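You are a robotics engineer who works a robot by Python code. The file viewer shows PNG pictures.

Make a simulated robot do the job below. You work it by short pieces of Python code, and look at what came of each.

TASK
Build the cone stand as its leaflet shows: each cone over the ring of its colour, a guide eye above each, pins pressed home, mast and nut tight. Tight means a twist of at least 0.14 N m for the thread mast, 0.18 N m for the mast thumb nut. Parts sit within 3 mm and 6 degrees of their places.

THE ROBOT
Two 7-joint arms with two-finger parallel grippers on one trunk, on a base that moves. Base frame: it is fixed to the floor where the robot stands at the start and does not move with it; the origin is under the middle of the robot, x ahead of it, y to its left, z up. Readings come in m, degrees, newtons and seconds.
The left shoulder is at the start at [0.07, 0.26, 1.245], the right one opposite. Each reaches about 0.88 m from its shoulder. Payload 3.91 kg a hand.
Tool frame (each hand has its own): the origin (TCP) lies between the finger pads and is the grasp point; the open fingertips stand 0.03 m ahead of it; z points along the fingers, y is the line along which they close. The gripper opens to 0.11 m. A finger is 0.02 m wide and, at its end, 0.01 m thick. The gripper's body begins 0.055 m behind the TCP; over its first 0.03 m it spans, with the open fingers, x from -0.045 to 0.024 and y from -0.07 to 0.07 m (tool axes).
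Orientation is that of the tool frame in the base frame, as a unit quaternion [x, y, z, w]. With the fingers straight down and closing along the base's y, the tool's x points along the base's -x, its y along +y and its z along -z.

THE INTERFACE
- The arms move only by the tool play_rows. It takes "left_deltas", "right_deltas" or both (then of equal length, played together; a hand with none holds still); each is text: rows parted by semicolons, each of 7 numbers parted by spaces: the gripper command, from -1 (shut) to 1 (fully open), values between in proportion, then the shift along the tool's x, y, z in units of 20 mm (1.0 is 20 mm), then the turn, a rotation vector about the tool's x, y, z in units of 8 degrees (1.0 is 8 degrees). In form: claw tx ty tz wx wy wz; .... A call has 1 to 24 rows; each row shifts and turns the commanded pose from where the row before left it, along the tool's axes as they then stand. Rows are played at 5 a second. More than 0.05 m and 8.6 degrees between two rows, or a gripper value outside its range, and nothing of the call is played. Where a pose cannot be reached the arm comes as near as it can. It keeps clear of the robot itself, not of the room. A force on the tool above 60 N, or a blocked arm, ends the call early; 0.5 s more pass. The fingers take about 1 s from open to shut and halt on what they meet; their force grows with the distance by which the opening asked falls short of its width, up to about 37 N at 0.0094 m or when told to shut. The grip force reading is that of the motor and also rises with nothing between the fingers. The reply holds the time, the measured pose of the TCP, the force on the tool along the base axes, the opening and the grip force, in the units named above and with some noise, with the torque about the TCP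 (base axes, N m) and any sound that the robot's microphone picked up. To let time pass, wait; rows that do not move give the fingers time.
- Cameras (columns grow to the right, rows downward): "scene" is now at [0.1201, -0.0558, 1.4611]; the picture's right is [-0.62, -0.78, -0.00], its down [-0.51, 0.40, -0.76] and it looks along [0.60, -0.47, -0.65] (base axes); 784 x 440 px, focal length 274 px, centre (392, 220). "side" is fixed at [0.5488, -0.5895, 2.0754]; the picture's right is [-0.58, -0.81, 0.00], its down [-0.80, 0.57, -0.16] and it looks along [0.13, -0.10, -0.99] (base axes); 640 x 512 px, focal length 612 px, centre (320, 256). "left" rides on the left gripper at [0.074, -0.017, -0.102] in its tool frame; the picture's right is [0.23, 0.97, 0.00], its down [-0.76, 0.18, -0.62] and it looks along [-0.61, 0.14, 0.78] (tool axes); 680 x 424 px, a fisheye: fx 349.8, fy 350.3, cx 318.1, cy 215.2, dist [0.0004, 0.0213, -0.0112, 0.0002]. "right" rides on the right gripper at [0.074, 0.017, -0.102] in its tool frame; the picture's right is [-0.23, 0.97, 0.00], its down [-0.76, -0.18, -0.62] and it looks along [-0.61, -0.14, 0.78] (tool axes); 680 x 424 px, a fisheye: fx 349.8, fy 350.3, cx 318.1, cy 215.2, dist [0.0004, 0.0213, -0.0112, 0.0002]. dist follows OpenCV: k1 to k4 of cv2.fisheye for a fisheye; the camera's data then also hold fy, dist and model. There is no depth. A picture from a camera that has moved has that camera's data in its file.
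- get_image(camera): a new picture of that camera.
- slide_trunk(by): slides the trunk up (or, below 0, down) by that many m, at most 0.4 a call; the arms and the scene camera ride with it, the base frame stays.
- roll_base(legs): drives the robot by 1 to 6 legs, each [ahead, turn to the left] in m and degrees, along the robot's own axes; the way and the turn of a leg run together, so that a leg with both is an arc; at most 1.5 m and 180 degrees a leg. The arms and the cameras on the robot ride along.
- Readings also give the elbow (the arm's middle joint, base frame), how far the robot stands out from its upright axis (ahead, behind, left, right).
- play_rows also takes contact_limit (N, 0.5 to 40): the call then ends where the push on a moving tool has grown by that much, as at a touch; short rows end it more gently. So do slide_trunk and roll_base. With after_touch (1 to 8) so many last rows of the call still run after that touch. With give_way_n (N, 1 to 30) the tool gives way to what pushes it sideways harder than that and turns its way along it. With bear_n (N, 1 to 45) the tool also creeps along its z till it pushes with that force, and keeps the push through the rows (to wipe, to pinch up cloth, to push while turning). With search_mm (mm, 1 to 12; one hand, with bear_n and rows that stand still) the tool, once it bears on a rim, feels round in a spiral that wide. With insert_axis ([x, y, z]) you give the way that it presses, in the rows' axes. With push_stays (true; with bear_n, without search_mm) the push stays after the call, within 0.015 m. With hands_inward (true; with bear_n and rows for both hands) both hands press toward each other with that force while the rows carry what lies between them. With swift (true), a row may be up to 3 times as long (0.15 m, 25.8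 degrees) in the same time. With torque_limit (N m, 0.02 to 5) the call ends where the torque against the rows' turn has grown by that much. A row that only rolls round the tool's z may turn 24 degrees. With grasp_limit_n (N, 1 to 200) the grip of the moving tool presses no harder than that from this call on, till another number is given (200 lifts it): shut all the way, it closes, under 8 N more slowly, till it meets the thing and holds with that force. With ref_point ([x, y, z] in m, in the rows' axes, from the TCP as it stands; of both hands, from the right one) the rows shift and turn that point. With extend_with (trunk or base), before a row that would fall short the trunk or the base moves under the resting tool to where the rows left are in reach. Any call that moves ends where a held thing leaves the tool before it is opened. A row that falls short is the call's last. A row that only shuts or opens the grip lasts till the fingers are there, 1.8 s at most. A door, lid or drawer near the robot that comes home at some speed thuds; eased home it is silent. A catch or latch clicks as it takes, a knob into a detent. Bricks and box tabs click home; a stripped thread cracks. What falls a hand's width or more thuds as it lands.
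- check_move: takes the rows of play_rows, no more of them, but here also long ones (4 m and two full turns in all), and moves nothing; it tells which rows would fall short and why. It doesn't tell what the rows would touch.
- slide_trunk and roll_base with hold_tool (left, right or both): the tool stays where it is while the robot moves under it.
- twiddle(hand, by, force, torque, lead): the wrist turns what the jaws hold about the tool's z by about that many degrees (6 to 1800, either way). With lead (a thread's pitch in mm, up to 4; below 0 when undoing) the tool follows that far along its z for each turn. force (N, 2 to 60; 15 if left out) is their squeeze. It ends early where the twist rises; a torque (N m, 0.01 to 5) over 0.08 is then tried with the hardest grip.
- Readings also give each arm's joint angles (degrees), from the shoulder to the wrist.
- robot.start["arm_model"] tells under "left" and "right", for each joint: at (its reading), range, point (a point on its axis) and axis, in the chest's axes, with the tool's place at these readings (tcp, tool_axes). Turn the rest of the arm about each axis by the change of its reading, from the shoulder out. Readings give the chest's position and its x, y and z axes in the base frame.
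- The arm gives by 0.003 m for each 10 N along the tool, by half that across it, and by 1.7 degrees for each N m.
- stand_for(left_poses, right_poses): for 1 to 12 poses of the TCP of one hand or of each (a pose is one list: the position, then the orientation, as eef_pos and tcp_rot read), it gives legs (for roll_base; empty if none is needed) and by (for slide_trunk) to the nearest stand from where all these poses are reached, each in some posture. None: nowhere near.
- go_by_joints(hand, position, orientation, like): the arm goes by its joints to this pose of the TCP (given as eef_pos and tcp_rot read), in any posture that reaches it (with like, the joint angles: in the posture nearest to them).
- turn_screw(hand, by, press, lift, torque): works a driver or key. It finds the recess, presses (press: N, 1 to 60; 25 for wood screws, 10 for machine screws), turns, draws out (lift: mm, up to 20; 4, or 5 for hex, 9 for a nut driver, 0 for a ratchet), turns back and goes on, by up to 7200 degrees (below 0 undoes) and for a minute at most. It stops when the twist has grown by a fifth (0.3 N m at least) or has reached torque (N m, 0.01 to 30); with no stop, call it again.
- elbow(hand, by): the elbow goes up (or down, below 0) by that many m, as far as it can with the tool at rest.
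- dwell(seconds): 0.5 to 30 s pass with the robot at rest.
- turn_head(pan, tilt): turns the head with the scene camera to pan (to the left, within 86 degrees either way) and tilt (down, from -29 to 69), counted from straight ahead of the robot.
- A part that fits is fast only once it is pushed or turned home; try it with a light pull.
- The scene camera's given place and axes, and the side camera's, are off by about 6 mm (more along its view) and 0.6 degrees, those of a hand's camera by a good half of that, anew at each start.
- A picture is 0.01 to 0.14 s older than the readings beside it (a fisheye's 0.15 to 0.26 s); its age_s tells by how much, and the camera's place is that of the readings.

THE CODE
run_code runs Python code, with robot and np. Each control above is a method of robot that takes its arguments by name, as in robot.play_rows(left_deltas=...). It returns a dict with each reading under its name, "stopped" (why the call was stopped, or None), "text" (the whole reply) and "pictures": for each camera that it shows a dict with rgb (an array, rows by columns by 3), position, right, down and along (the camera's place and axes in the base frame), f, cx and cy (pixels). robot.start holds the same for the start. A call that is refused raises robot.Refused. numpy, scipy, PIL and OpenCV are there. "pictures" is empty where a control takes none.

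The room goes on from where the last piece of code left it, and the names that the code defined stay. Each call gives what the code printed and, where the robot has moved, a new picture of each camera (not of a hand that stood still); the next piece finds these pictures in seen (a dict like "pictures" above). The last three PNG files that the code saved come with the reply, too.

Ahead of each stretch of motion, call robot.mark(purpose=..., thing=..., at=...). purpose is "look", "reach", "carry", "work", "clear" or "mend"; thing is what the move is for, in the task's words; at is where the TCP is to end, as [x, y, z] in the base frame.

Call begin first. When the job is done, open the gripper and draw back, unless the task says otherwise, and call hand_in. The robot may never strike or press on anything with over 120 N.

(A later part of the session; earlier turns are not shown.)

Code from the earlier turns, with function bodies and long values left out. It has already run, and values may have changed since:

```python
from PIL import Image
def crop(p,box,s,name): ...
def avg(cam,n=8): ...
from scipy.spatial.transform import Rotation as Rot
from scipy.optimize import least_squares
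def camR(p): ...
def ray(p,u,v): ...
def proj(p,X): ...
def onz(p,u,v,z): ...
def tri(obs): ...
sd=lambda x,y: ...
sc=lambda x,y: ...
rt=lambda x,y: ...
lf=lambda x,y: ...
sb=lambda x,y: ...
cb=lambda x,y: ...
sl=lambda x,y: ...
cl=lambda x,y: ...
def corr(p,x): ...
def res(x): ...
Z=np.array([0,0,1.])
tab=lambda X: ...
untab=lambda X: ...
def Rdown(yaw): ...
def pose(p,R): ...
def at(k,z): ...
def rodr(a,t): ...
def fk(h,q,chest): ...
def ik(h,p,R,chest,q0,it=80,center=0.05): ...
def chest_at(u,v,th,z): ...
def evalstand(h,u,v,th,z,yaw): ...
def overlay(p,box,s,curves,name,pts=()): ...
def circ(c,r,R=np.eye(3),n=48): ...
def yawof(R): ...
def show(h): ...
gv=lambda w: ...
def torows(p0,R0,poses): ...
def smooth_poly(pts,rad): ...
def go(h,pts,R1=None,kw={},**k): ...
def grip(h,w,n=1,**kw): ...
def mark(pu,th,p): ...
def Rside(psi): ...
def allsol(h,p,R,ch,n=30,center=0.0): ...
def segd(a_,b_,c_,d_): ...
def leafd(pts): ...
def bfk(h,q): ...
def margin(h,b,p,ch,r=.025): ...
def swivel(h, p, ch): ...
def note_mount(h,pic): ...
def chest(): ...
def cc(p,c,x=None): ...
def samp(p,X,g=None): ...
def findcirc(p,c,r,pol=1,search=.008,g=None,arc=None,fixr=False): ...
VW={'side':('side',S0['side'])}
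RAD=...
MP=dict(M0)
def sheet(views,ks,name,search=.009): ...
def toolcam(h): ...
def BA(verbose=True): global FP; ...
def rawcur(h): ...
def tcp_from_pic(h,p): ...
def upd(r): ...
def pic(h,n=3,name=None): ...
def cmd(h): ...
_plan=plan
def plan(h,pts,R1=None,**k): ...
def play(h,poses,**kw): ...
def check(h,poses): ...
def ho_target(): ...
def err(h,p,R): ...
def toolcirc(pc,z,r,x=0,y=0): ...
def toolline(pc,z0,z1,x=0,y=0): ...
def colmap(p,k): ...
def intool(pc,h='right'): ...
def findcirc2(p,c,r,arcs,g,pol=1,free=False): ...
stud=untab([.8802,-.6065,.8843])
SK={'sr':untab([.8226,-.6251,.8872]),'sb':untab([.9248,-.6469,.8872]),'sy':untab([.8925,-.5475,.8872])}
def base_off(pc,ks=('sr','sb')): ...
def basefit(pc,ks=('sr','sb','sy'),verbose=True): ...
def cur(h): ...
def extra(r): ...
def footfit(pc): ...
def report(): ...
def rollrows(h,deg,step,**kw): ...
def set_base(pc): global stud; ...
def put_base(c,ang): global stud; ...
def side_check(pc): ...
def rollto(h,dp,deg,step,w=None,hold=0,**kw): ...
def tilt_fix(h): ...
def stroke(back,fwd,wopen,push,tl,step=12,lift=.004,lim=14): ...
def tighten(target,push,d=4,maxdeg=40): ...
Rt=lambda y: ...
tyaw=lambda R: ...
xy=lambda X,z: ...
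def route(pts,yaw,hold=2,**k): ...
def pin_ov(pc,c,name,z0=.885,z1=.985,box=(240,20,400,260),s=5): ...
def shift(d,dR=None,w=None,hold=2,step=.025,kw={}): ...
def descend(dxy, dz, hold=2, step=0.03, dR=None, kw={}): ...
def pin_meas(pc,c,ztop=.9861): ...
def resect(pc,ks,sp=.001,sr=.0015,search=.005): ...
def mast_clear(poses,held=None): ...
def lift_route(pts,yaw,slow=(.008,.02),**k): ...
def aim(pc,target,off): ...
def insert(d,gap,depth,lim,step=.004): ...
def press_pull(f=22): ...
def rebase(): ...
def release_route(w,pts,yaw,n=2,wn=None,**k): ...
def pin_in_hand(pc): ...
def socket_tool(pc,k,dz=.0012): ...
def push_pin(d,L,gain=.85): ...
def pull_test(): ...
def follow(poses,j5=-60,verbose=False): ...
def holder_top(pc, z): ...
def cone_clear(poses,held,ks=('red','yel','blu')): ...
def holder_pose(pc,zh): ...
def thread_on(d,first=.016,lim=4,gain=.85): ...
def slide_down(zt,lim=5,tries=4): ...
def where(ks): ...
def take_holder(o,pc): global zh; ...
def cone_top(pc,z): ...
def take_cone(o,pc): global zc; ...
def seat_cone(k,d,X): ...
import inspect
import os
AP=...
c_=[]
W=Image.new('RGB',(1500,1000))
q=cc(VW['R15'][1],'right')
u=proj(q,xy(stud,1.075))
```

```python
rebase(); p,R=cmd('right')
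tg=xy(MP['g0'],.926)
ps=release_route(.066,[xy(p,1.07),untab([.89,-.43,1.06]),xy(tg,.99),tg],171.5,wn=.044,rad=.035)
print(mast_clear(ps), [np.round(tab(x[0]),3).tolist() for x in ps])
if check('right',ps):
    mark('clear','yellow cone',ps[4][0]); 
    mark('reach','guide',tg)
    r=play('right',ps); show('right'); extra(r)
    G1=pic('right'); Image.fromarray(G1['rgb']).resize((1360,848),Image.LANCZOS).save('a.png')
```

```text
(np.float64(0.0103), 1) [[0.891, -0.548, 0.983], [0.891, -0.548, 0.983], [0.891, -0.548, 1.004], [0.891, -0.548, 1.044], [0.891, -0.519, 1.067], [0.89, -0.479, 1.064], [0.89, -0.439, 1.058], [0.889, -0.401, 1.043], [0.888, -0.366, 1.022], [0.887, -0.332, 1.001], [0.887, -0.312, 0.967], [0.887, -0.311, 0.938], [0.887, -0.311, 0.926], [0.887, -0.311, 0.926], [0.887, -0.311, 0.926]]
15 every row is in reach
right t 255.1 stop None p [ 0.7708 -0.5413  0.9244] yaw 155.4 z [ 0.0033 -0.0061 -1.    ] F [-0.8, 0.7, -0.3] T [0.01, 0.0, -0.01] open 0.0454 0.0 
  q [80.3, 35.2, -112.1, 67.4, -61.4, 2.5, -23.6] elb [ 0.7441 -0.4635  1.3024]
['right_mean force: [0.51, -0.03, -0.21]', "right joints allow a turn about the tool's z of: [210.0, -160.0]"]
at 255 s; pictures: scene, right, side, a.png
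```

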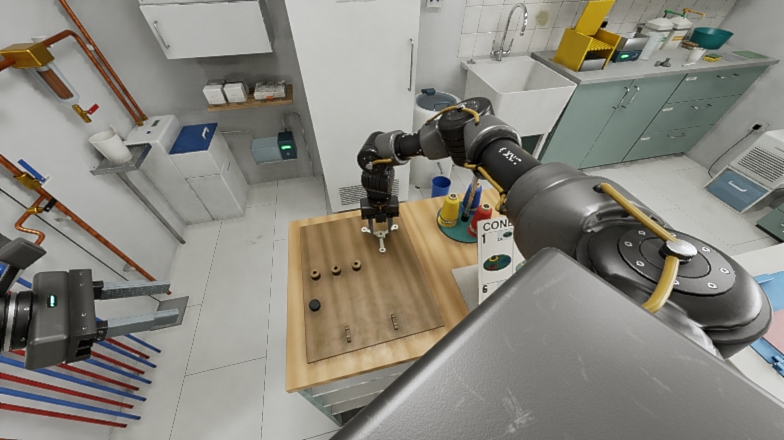

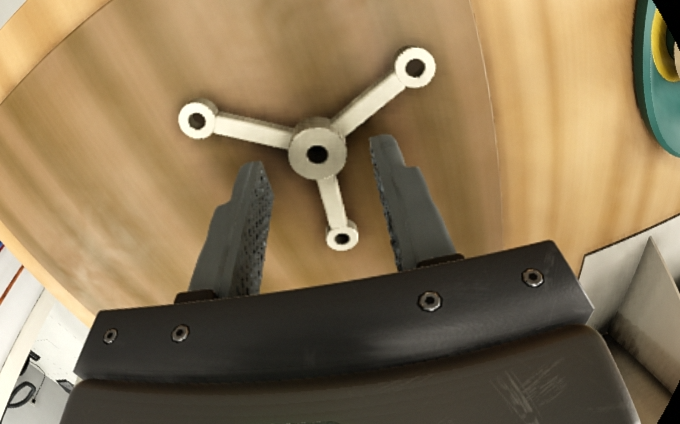

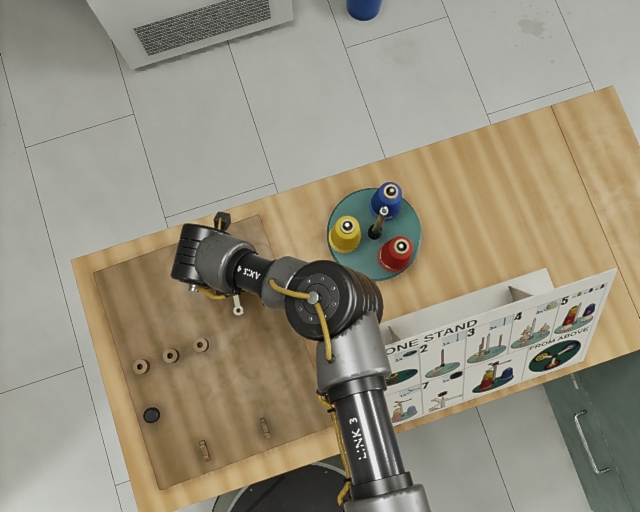

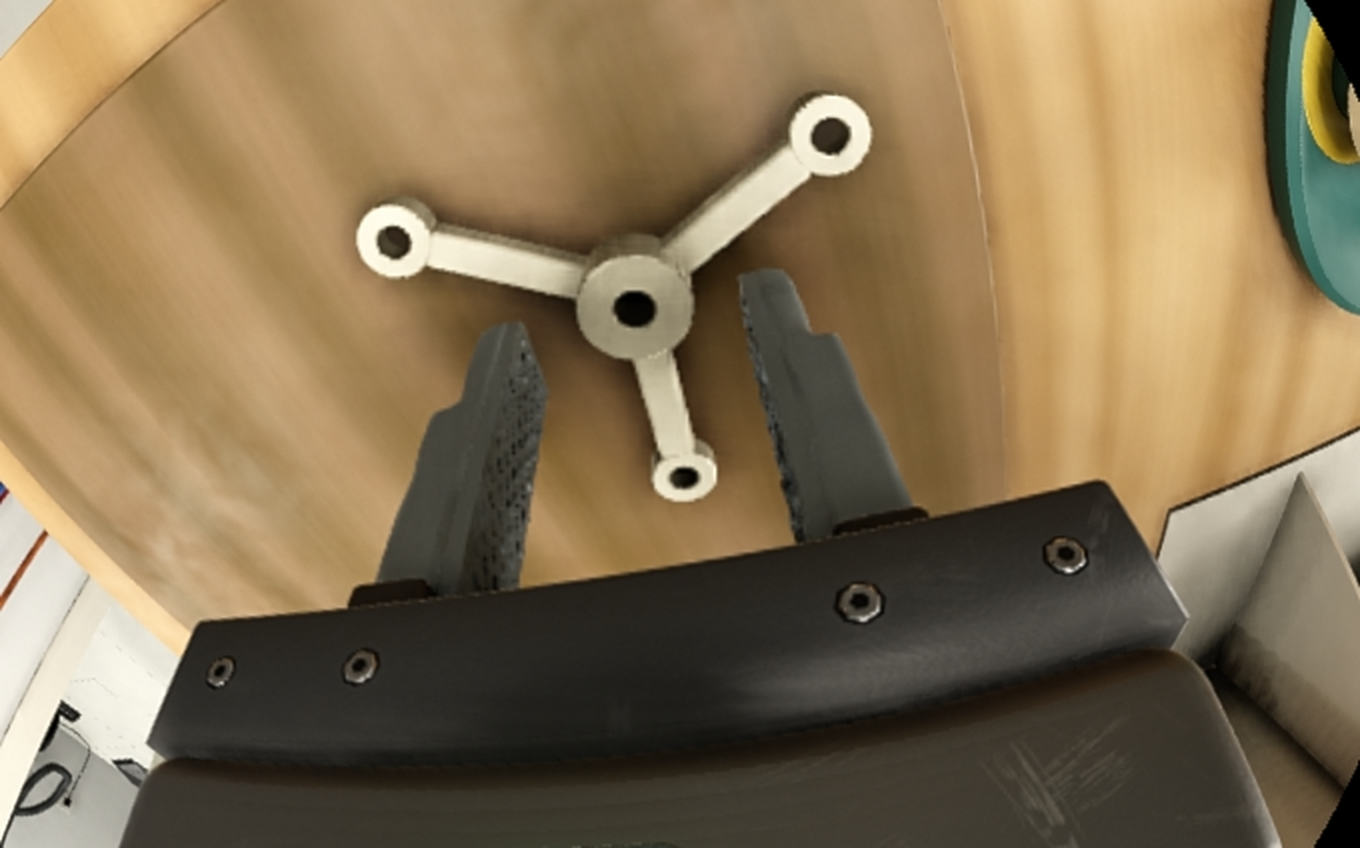

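```python
print({k:(tab(MP[k]),RAD[k]) for k in ['g0','g1','g2','g3']})
ob={}
for k in ['g0','g1','g2','g3']:
    X,r_,s_=findcirc(G1,MP[k],.0047,search=.006); X2,r2,s2=findcirc2(G1,X,r_,[(0,170),(180,350)],G1['rgb'].astype(float).mean(2),free=True)
    print(k,tab(X),r_,s_,tab(X2),r2,s2); ob[k]=proj(G1,X2)
def gmodel(x):
    # x: hub xy, eye-top z, heading, hub-top z
    c=np.r_[x[:2],x[2]]
    return {'g0':untab(np.r_[x[:2],x[4]]),**{k:untab(c+.06*np.array([np.cos(np.radians(x[3]+a)),np.sin(np.radians(x[3]+a)),0])) for k,a in [('g3',0),('g1',-120),('g2',120)]}}
o=least_squares(lambda x:np.concatenate([proj(G1,gmodel(x)[k])-ob[k] for k in ob]),[.8868,-.3114,.875,171.5,.881],x_scale=[.001,.001,.001,1,.001])
print(o.x,np.round(o.fun,2)); gx=o.x; M=gmodel(gx); p,R=G1['tcp']
print({k:np.round(R.T@(M[k]-p)*1000,1) for k in M}, tyaw(R))
cv=[(circ(M['g0'],.014),'red'),(circ(M['g0'],.0053),'red'),(circ(xy(M['g0'],gx[4]-.012),.014),'blue')]
for k in ['g1','g2','g3']:
    cv+=[(circ(M[k],.009),'red'),(circ(M[k]-[0,0,.008],.009),'blue')]
    e=M[k]-xy(M['g0'],gx[2]); e/=np.linalg.norm(e); n_=np.cross(Z,e)
    for s in (-1,1): cv.append(([xy(M['g0'],gx[2]-.002)+e*t+n_*s*.004 for t in np.linspace(.0135,.052,8)],'lime'))
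overlay(G1,(165,35,450,265),5,cv,'a.png'); crop(G1,(165,35,450,265),5,'b.png')
```

```text
{'g0': (array([ 0.8868, -0.3114,  0.881 ]), 0.0045), 'g1': (array([ 0.9241, -0.2644,  0.8749]), 0.004), 'g2': (array([ 0.909 , -0.3672,  0.8749]), 0.004), 'g3': (array([ 0.8277, -0.3027,  0.875 ]), 0.004)}
g0 [ 0.8885 -0.3113  0.881 ] 0.004906901587733428 9.706621620193596 [ 0.8884 -0.3113  0.881 ] 0.004946748658095282 0.21377365856621458
g1 [ 0.9255 -0.264   0.8749] 0.004379777794199743 12.18796585456216 [ 0.9255 -0.264   0.8749] 0.004381396258935163 0.20092121897816423
g2 [ 0.9106 -0.3672  0.8749] 0.0044534347049096186 12.097611105120116 [ 0.9106 -0.3672  0.8749] 0.004453232955900422 0.26727734507328027
g3 [ 0.8289 -0.3026  0.875 ] 0.004334492588137255 11.01559076031152 [ 0.8289 -0.3026  0.875 ] 0.004318056797546269 0.1353140001846975
[  0.8885  -0.3114   0.8754 171.7436   0.8813] [ 0.1  -0.   -0.05 -0.14 -0.15  0.06  0.11  0.11]
{'g0': array([-0.5, -0.9, 43.2]), 'g3': array([-60.5,  -0.3,  48.7]), 'g1': array([ 28.9, -53.2,  49. ]), 'g2': array([30. , 50.7, 49.5])} 171.15547323321633
at 255 s; pictures: a.png, b.png
```

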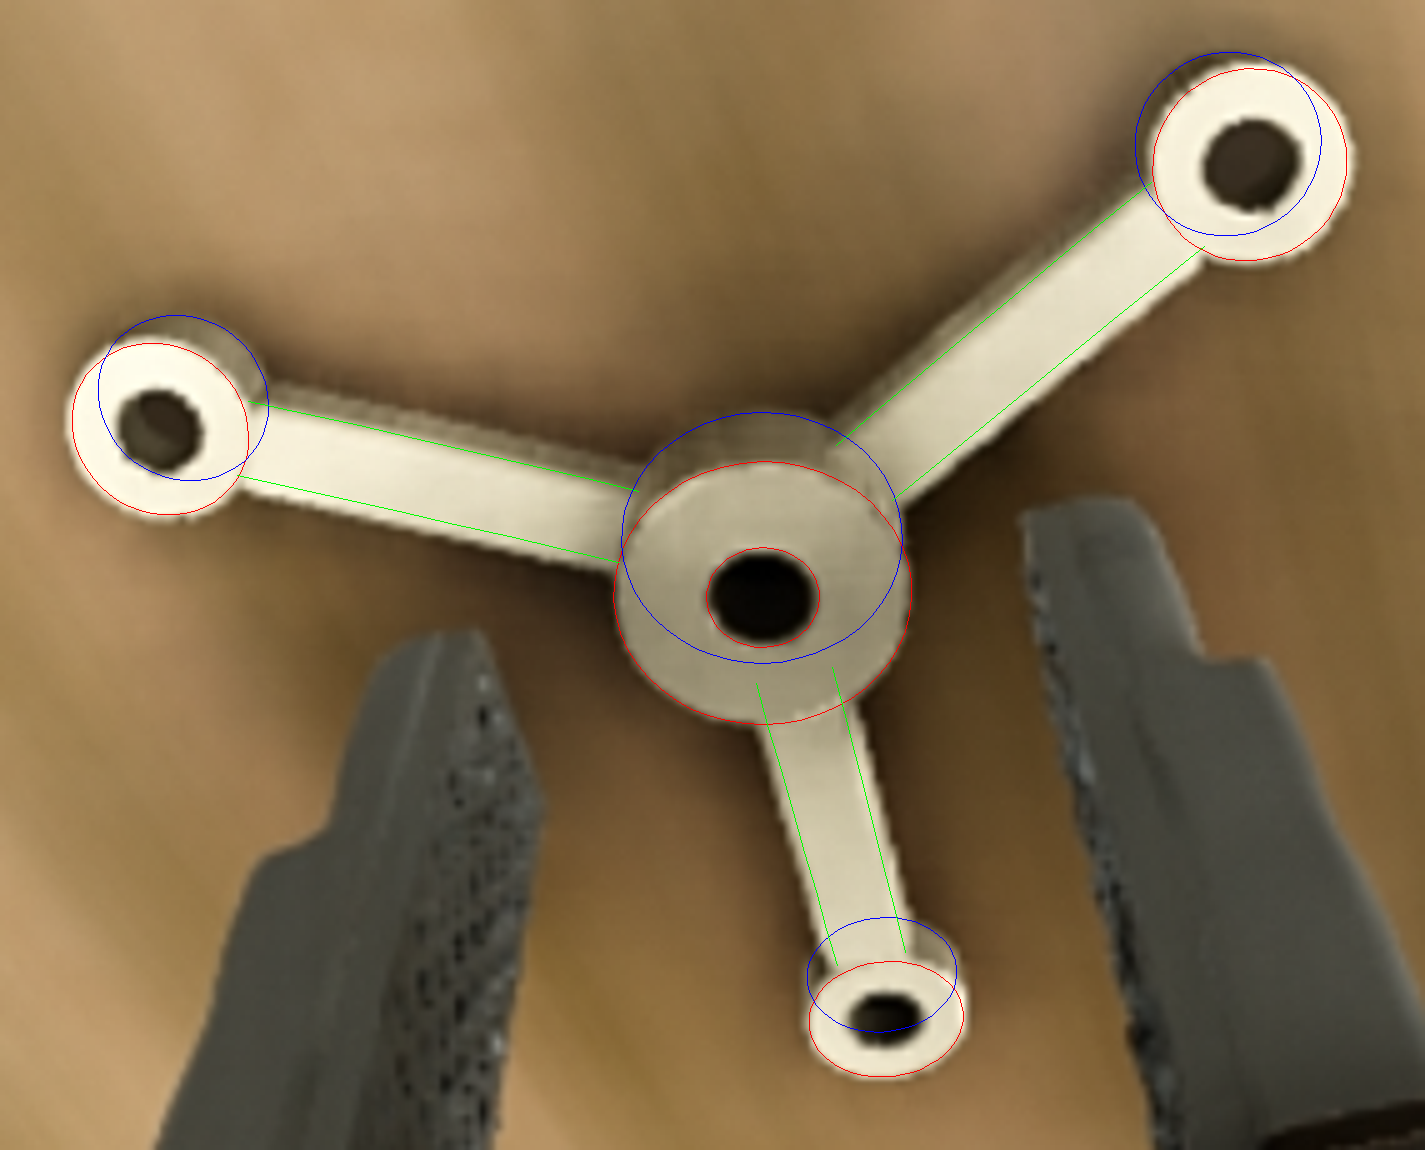

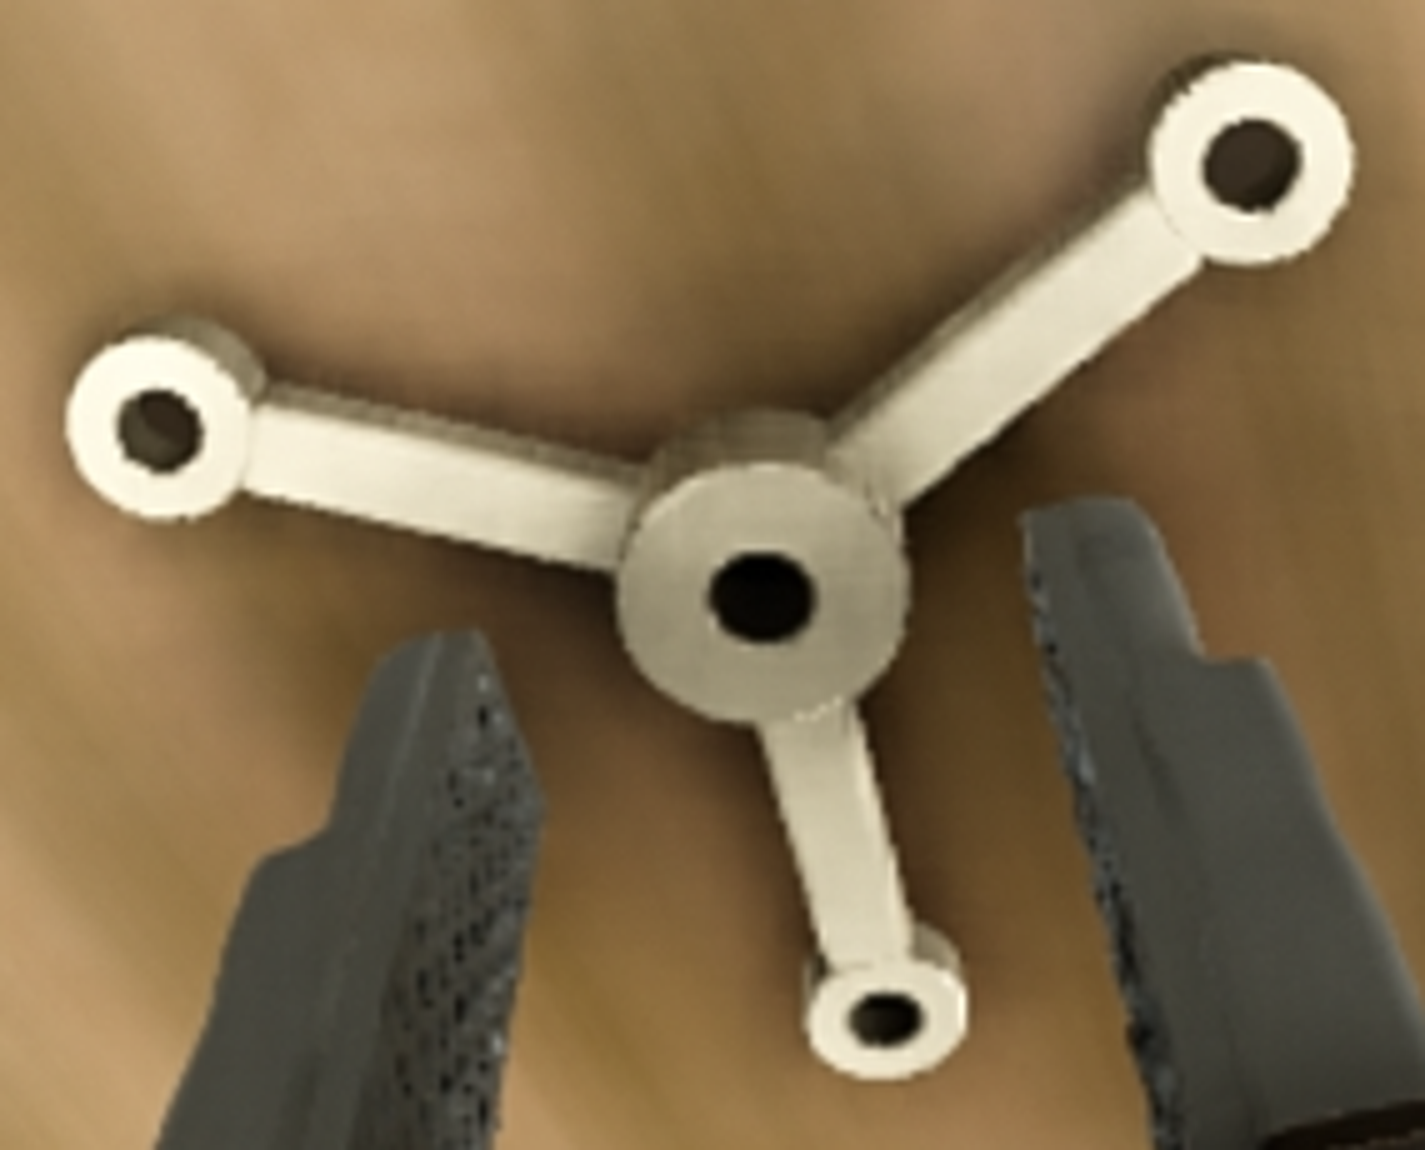

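```python
p,R=G1['tcp']; d=M['g0']-(p+R[:,2]*.043)
mark('reach','guide',p+np.r_[d[:2],-.019])
r=descend(d,.019,hold=2,step=.008,dR=tilt_fix('right')*.7,kw=dict(contact_limit=3)); show('right'); extra(r)
def guide_fit(pc,guess,tilt=True):
    q=intool(pc); p,R=pc['tcp']; g=pc['rgb'].astype(float).mean(2)
    def mod(x):
        Q=Rot.from_rotvec([x[4],x[5],0]).as_matrix()
        return {'g0':np.array(x[:3]),**{k:x[:3]+Q@np.array([-.06*np.cos(np.radians(x[3]+a)),.06*np.sin(np.radians(x[3]+a)),.0059]) for k,a in [('g3',0),('g1',-120),('g2',120)]}}
    m=mod(np.array(guess,float)); ob={}
    for k in m:
        X,r_,s_=findcirc(pc,p+R@m[k],.005 if k=='g0' else .0044,search=.005,fixr=True)
        X2,r2,s2=findcirc2(pc,X,r_,[(0,170),(180,350)],g,free=True); print(k,round(s_,1),round(r2*1000,2),round(s2,2),end='; ')
        if s_>6: ob[k]=proj(pc,X2)
    o=least_squares(lambda x:np.r_[np.concatenate([proj(pc,p+R@mod(x)[k])-ob[k] for k in ob]),x[4:]*(5 if tilt else 500)],guess,x_scale=[.001,.001,.001,1,.01,.01])
    print('\nhub in tool',np.round(o.x[:3]*1000,2),'rel yaw %.2f'%o.x[3],'tilt',np.round(np.degrees(o.x[4:]),2),'res',np.round(np.abs(o.fun).max(),2)); return o.x
G2=pic('right'); gx2=guide_fit(G2,[0,0,.0245,0,0,0])
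```

```text
right t 256.6 stop None p [ 0.771  -0.5396  0.9049] yaw 155.4 z [-0.0022  0.0005 -1.    ] F [0.1, 0.3, 0.5] T [-0.01, -0.03, -0.01] open 0.0454 0.0 
  q [78.2, 33.7, -112.5, 63.9, -59.8, 3.4, -25.1] elb [ 0.7406 -0.4502  1.2882]
['right_mean force: [0.42, -0.29, -0.82]', "right joints allow a turn about the tool's z of: [220.0, -160.0]"]
g0 8.3 5.14 0.4; g3 10.3 4.21 0.22; g1 11.5 4.4 0.19; g2 11.6 4.39 0.21; 
hub in tool [-1.51  0.22 24.39] rel yaw 0.75 tilt [-0.38  0.33] res 0.48
at 257 s; pictures: scene, right, side
```

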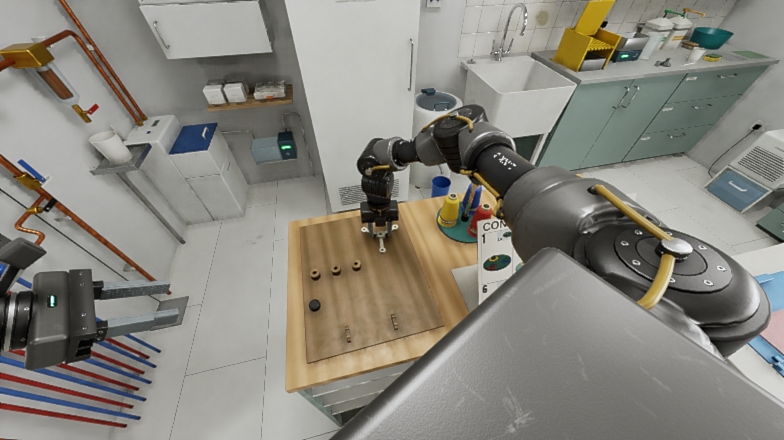

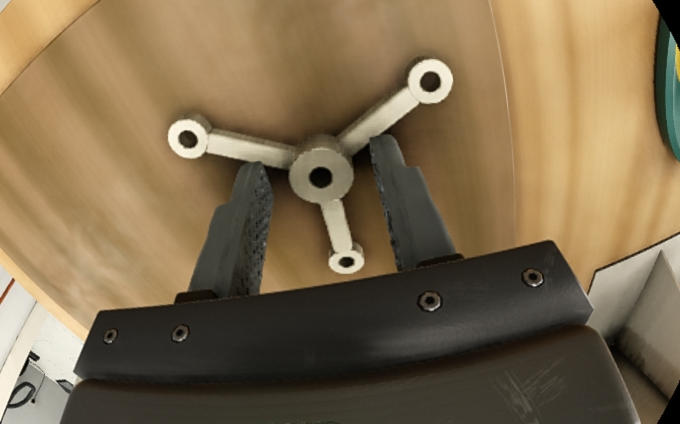

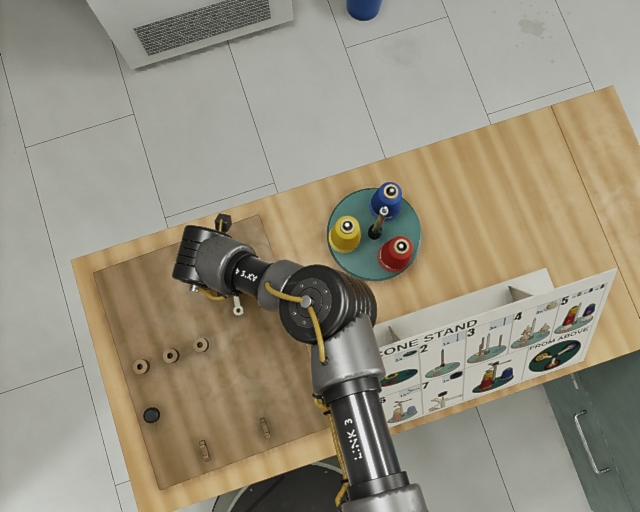

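```python
r=grip('right',0.0,grasp_limit_n=18); show('right'); extra(r)
G3=pic('right'); gx3=guide_fit(G3,gx2); crop(G3,(150,35,470,290),4,'a.png')
for yaw in (197.3,77.3):
    tg=xy(stud,1.085+.038+.012)-Rt(yaw)@np.r_[gx3[:2],0]
    p,R=cmd('right')
    ps=lift_route([xy(p,1.0),untab([.885,-.45,1.15]),xy(tg,1.155),tg],yaw,hold=3)
    print(yaw); check('right',ps)
```

```text
right t 257.8 stop None p [ 0.7708 -0.54    0.905 ] yaw 155.4 z [-0.0022  0.0005 -1.    ] F [-0.3, 0.3, 0.4] T [0.0, 0.01, 0.03] open 0.0264 16.1 
  q [78.2, 33.8, -112.4, 63.9, -59.8, 3.4, -25.1] elb [ 0.7406 -0.4502  1.2882]
['right_mean force: [-0.05, 0.21, 0.23]', "right joints allow a turn about the tool's z of: [220.0, -160.0]"]
g0 7.6 5.07 0.35; g3 11.0 4.22 0.19; g1 12.3 4.31 0.14; g2 11.9 4.46 0.2; 
hub in tool [-1.61 -0.23 24.32] rel yaw 0.83 tilt [-0.43  0.29] res 0.32
197.3
17 every row is in reach
77.3
20 every row is in reach
at 258 s; pictures: scene, right, side, a.png
```

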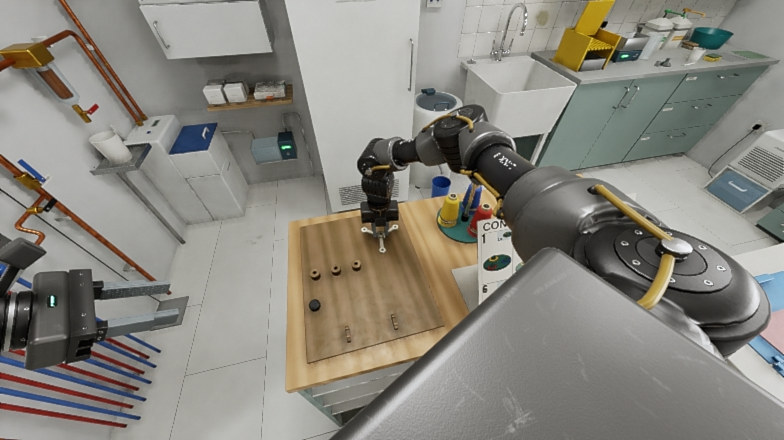

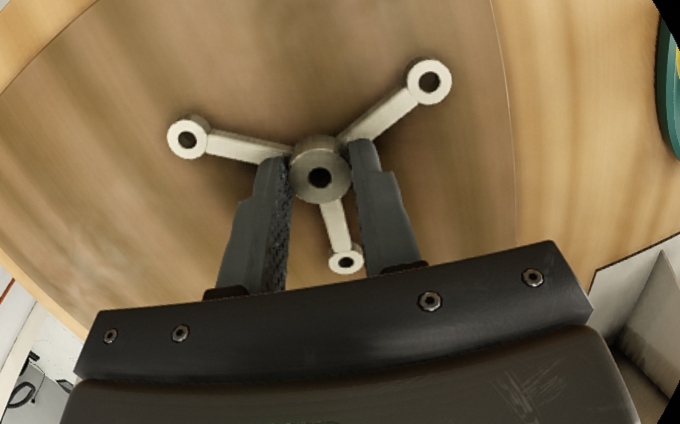

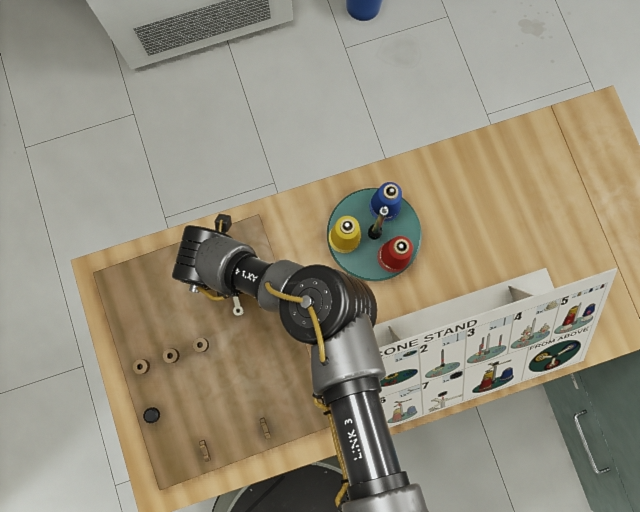

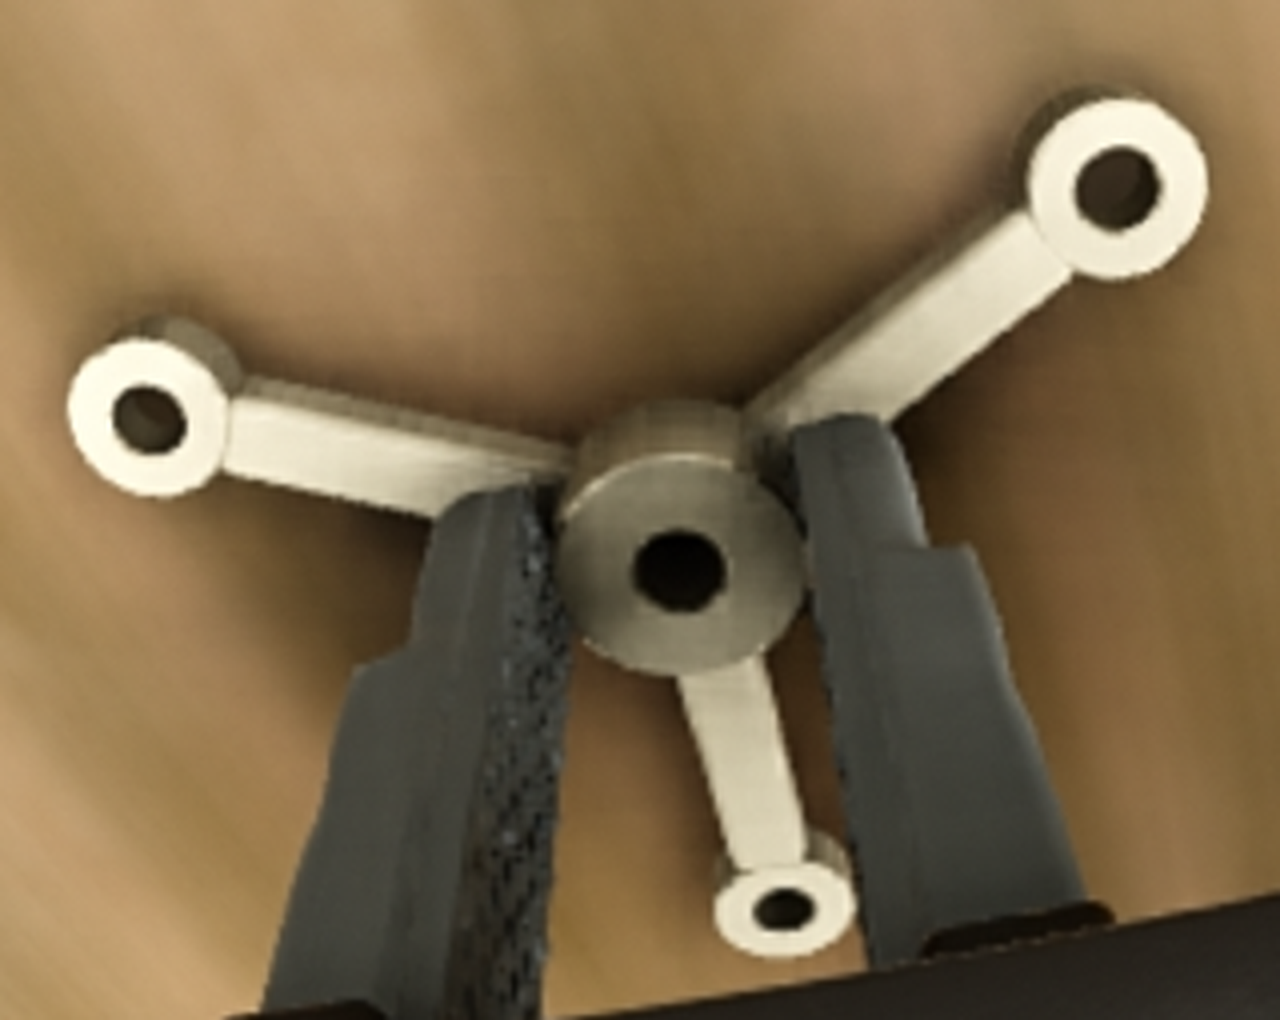

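```python
yaw=197.2; tg=xy(stud,1.085+.038+.015)-Rt(yaw)@np.r_[gx3[:2],0]
p,R=cmd('right')
ps=lift_route([xy(p,1.0),untab([.885,-.45,1.15]),xy(tg,1.155),tg],yaw,hold=3,step=.036)
if check('right',ps):
    mark('carry','guide',xy(tg,1.0645+.038))
    r=play('right',ps); show('right'); extra(r)
    G4=pic('right'); gx4=guide_fit(G4,gx3)
    cv=[(circ(xy(stud,1.0645),.007),'red'),(circ(xy(stud,1.076),.005),'red'),(circ(xy(stud,1.085),.003),'red')]+[(circ(xy(SK[k],.994),.004),'lime') for k in SK]
    overlay(G4,(200,20,440,260),5,cv,'a.png'); crop(G4,(270,70,370,210),8,'b.png')
```

```text
19 every row is in reach
right t 261.7 stop None p [ 0.6813 -0.8224  1.1371] yaw -178.7 z [ 0.0004  0.0005 -1.    ] F [-1.2, -0.5, -0.5] T [0.01, 0.01, 0.0] open 0.0264 16.9 
  q [119.6, 67.6, -131.0, 74.8, -79.9, 13.9, -79.4] elb [ 0.6474 -0.6606  1.4366]
['right_mean force: [0.11, -0.13, -0.43]', "right joints allow a turn about the tool's z of: [250.0, -90.0]"]
g0 7.1 4.8 0.79; g3 10.5 4.31 0.21; g1 9.9 4.44 0.15; g2 9.1 4.39 0.26; 
hub in tool [-1.65 -0.13 24.18] rel yaw 0.75 tilt [-0.3   0.13] res 0.99
at 262 s; pictures: scene, right, side, a.png, b.png
```

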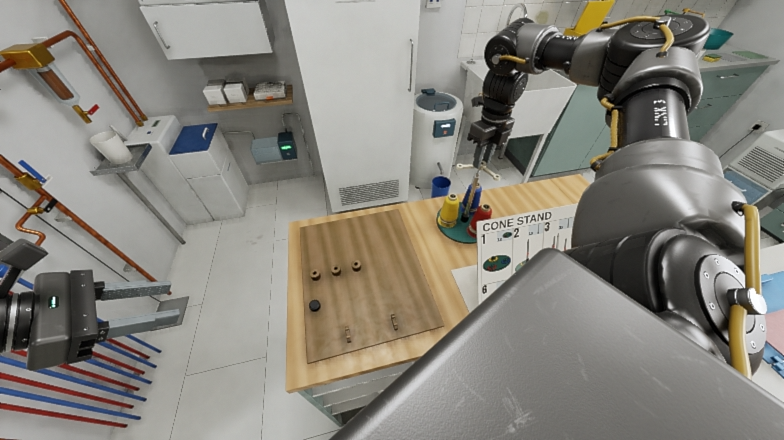

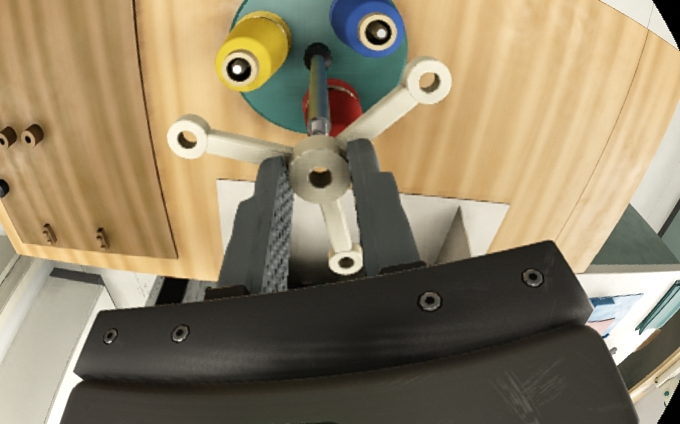

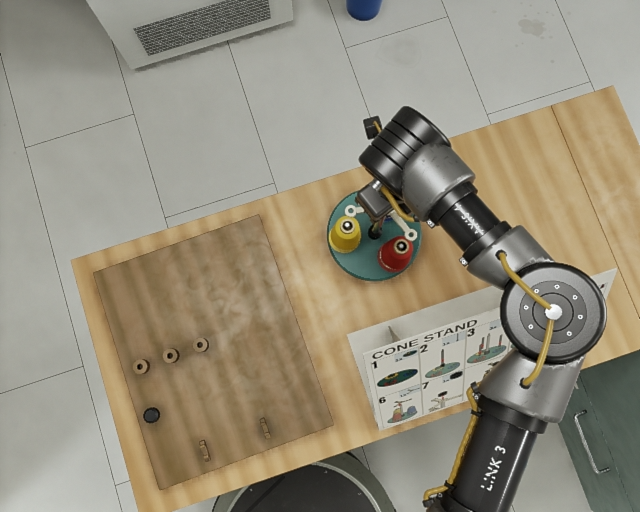

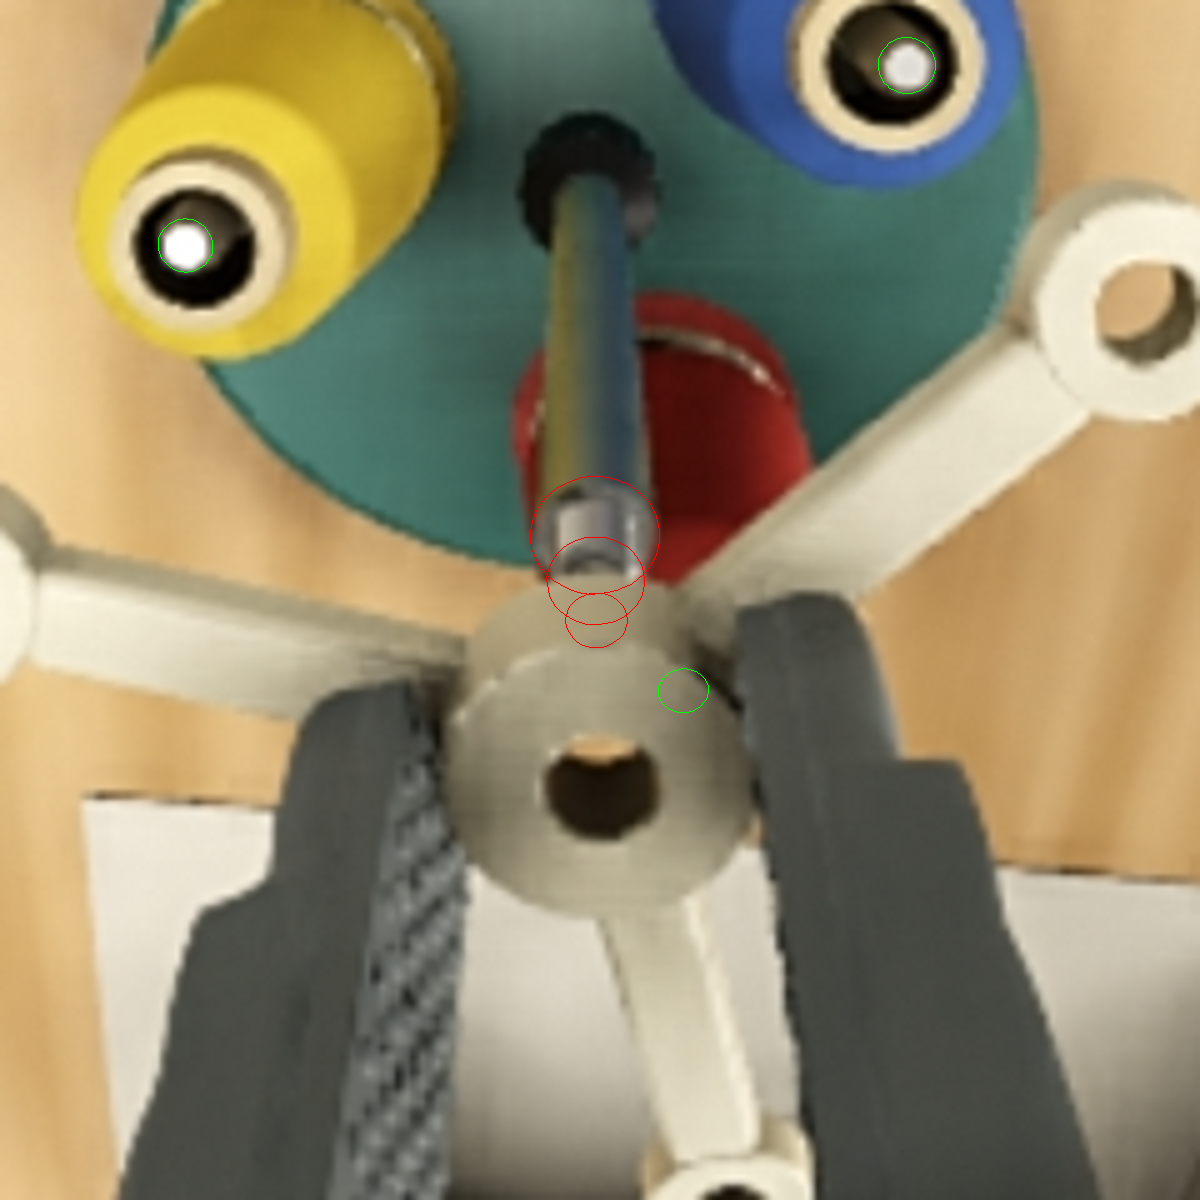

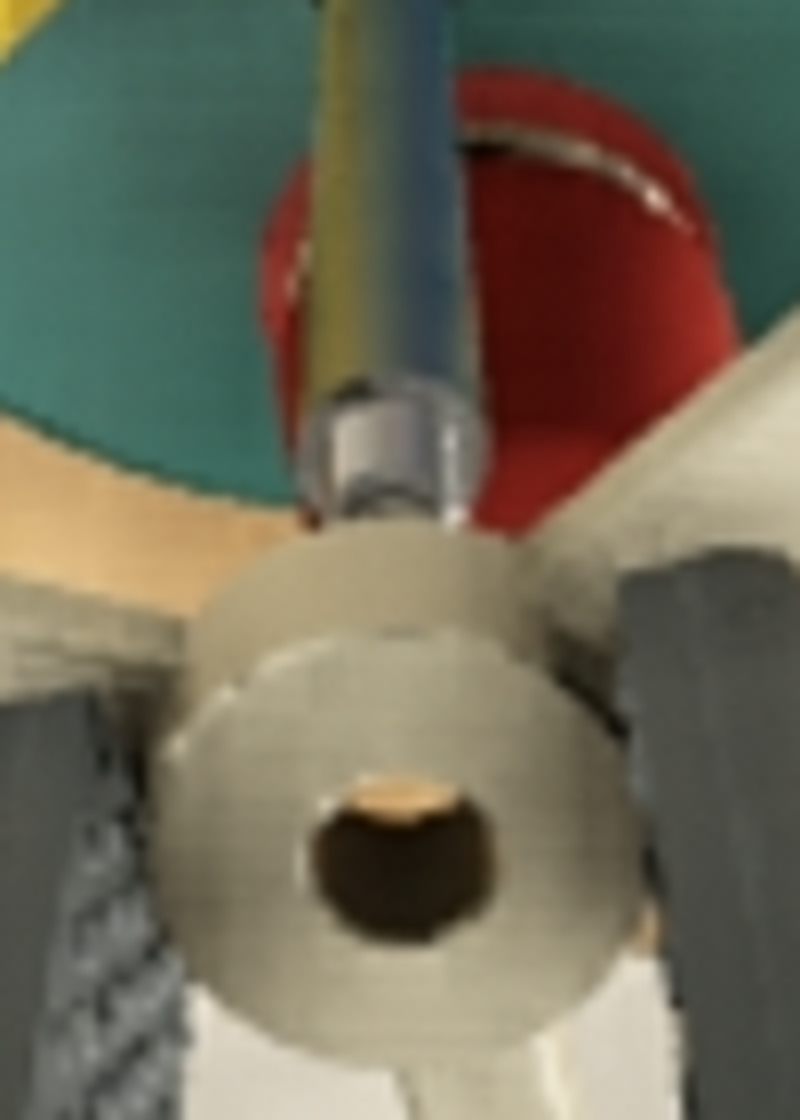

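```python
g=G4['rgb'].astype(float).mean(2); PT={}
for k in ['sy','sb']:
    X,r_,s_=findcirc(G4,xy(SK[k],.994),.0032,pol=-1,search=.004); X,r2,s2=findcirc2(G4,X,r_,[(0,170),(180,350)],g,pol=-1,free=True); PT[k]=X
    Y,r3,s3=findcirc(G4,xy(SK[k],.991),.009,pol=1,search=.004)
    print(k,'pin',np.round(tab(X-SK[k])*1000,2)[:2],round(r2*1000,2),'tube-pin',np.round(tab(Y-X)*1000,2)[:2],round(r3*1000,2),round(s3,1))
print('pin dist',np.linalg.norm(PT['sy']-PT['sb']),'expected',.06*3**.5,'dir',np.degrees(np.arctan2(*tab(PT['sy']-PT['sb'])[1::-1])))
cv=[(circ(xy(stud,1.0645),.0065),'red'),(circ(xy(stud,1.0645),.0047),'lime'),(circ(xy(stud,1.076),.0047),'red'),(circ(xy(stud,1.076),.003),'lime')]
overlay(G4,(295,100,345,145),20,cv,'a.png'); crop(G4,(295,100,345,145),20,'b.png')
d=aim(G4,xy(stud,1.085),[gx3[0],gx3[1],.038])
```

```text
sy pin [-0.3   0.01] 3.43 tube-pin [-0.94 -0.76] 9.13 12.3
sb pin [-0.3  -0.28] 3.34 tube-pin [-0.02  1.82] 9.2 12.4
pin dist 0.10418924447989908 expected 0.10392304845413262 dir 107.94864168532402
aim [  2.    0.2 -14.1]
at 262 s; pictures: a.png, b.png
```

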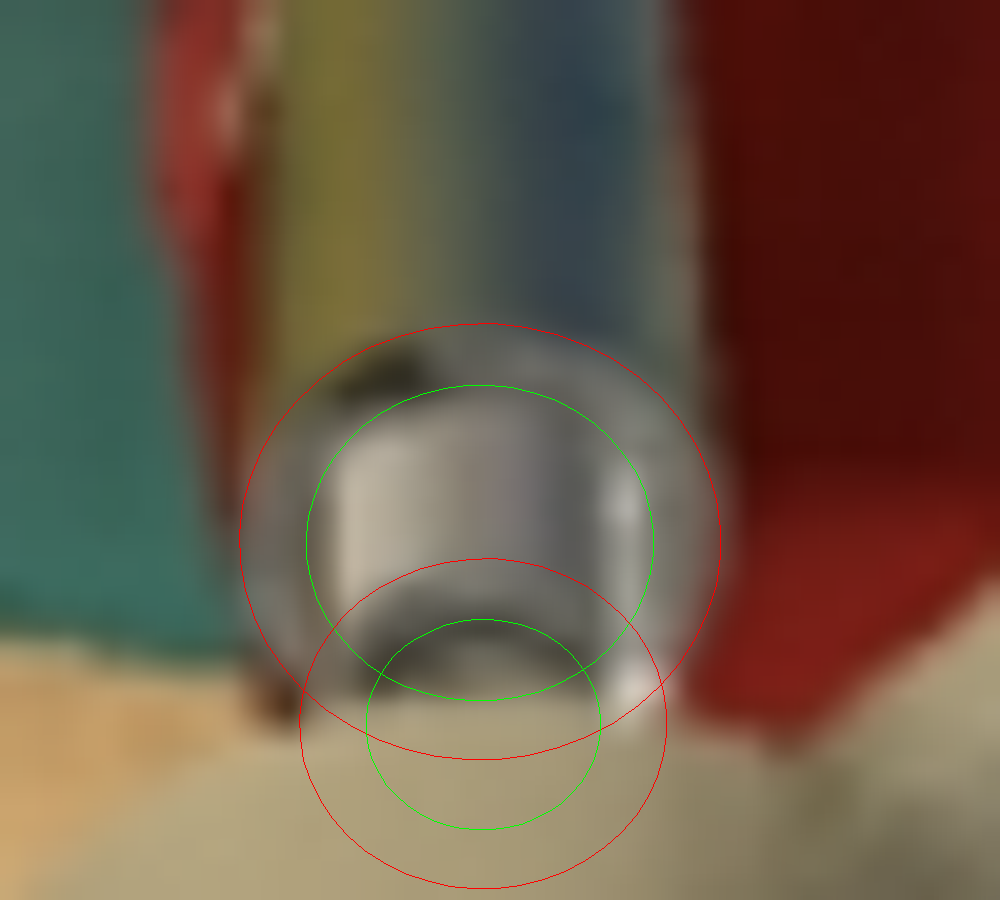

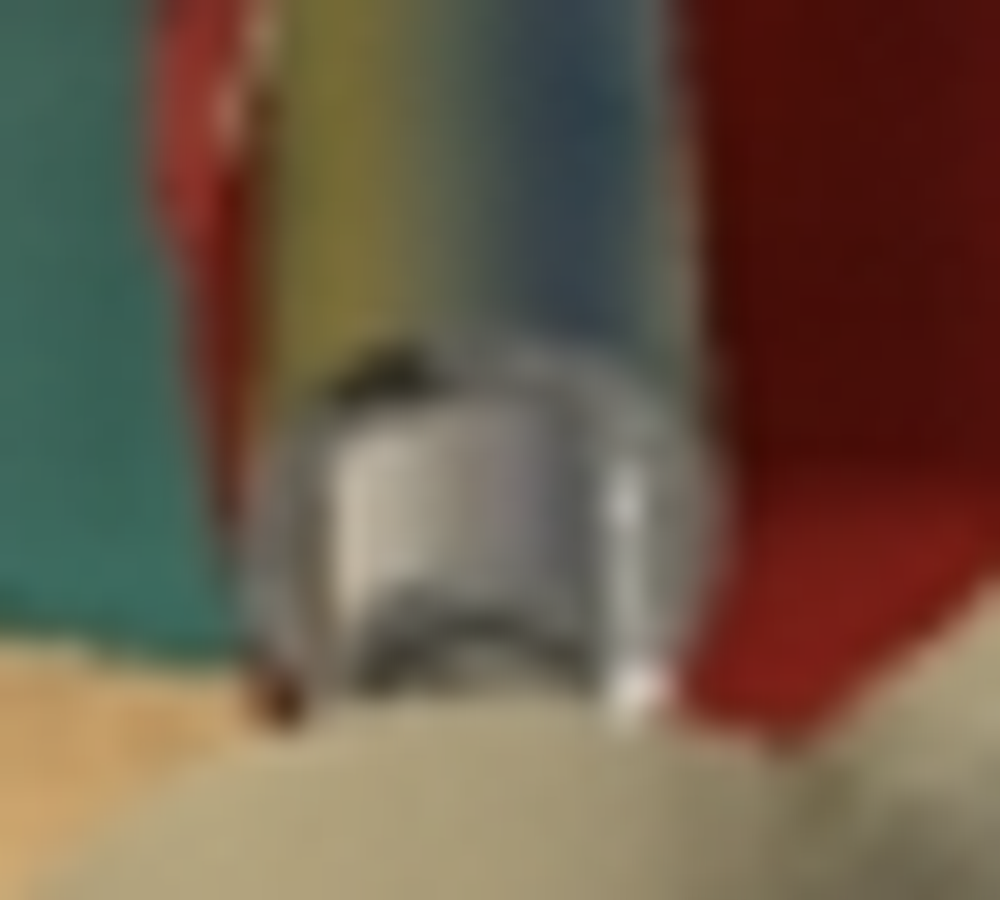

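```python
d2=d+untab([-.0003,-.0001,0])
r=descend(d2*.85,.019,hold=2,step=.006,dR=np.array([0,0,np.radians(1.2)]),kw=dict(contact_limit=3)); show('right'); extra(r)
def pins_fix(pc,ks=('sy','sb')):
    g=pc['rgb'].astype(float).mean(2); E=[]
    for k in ks:
        X,r_,s_=findcirc(pc,xy(SK[k],.994),.0033,pol=-1,search=.005,fixr=True); X,r2,s2=findcirc2(pc,X,r_,[(0,170),(180,350)],g,pol=-1,free=True)
        print(k,np.round(tab(X-SK[k])*1000,2)[:2],round(s_,1),round(r2*1000,2),end='; '); E.append(xy(X-SK[k],0))
    print(); return np.mean(E,0)
G5=pic('right'); e=pins_fix(G5); gx5=guide_fit(G5,gx3); d=aim(G5,xy(stud,1.076)+e,[gx3[0],gx3[1],.038])
crop(G5,(270,100,370,220),8,'b.png')
```

```text
right t 263.4 stop None p [ 0.684  -0.8216  1.1187] yaw -177.7 z [ 0.0036  0.0008 -1.    ] F [0.0, -0.4, 0.2] T [0.0, -0.01, -0.02] open 0.0264 16.9 
  q [116.6, 67.3, -130.8, 74.4, -77.1, 13.9, -79.9] elb [ 0.6509 -0.6568  1.4274]
['right_mean force: [0.24, -0.36, -0.38]', "right joints allow a turn about the tool's z of: [250.0, -90.0]"]
sy [-0.48  0.71] 12.0 3.24; sb [-0.51  0.6 ] 10.5 3.35; 
g0 9.0 5.02 0.28; g3 9.6 4.21 0.57; g1 9.6 4.46 0.16; g2 9.2 4.38 0.23; 
hub in tool [-1.58 -0.04 24.2 ] rel yaw 0.74 tilt [-0.13 -0.1 ] res 0.46
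aim [-1.  -0.7 -4.7]
at 263 s; pictures: scene, right, side, b.png
```

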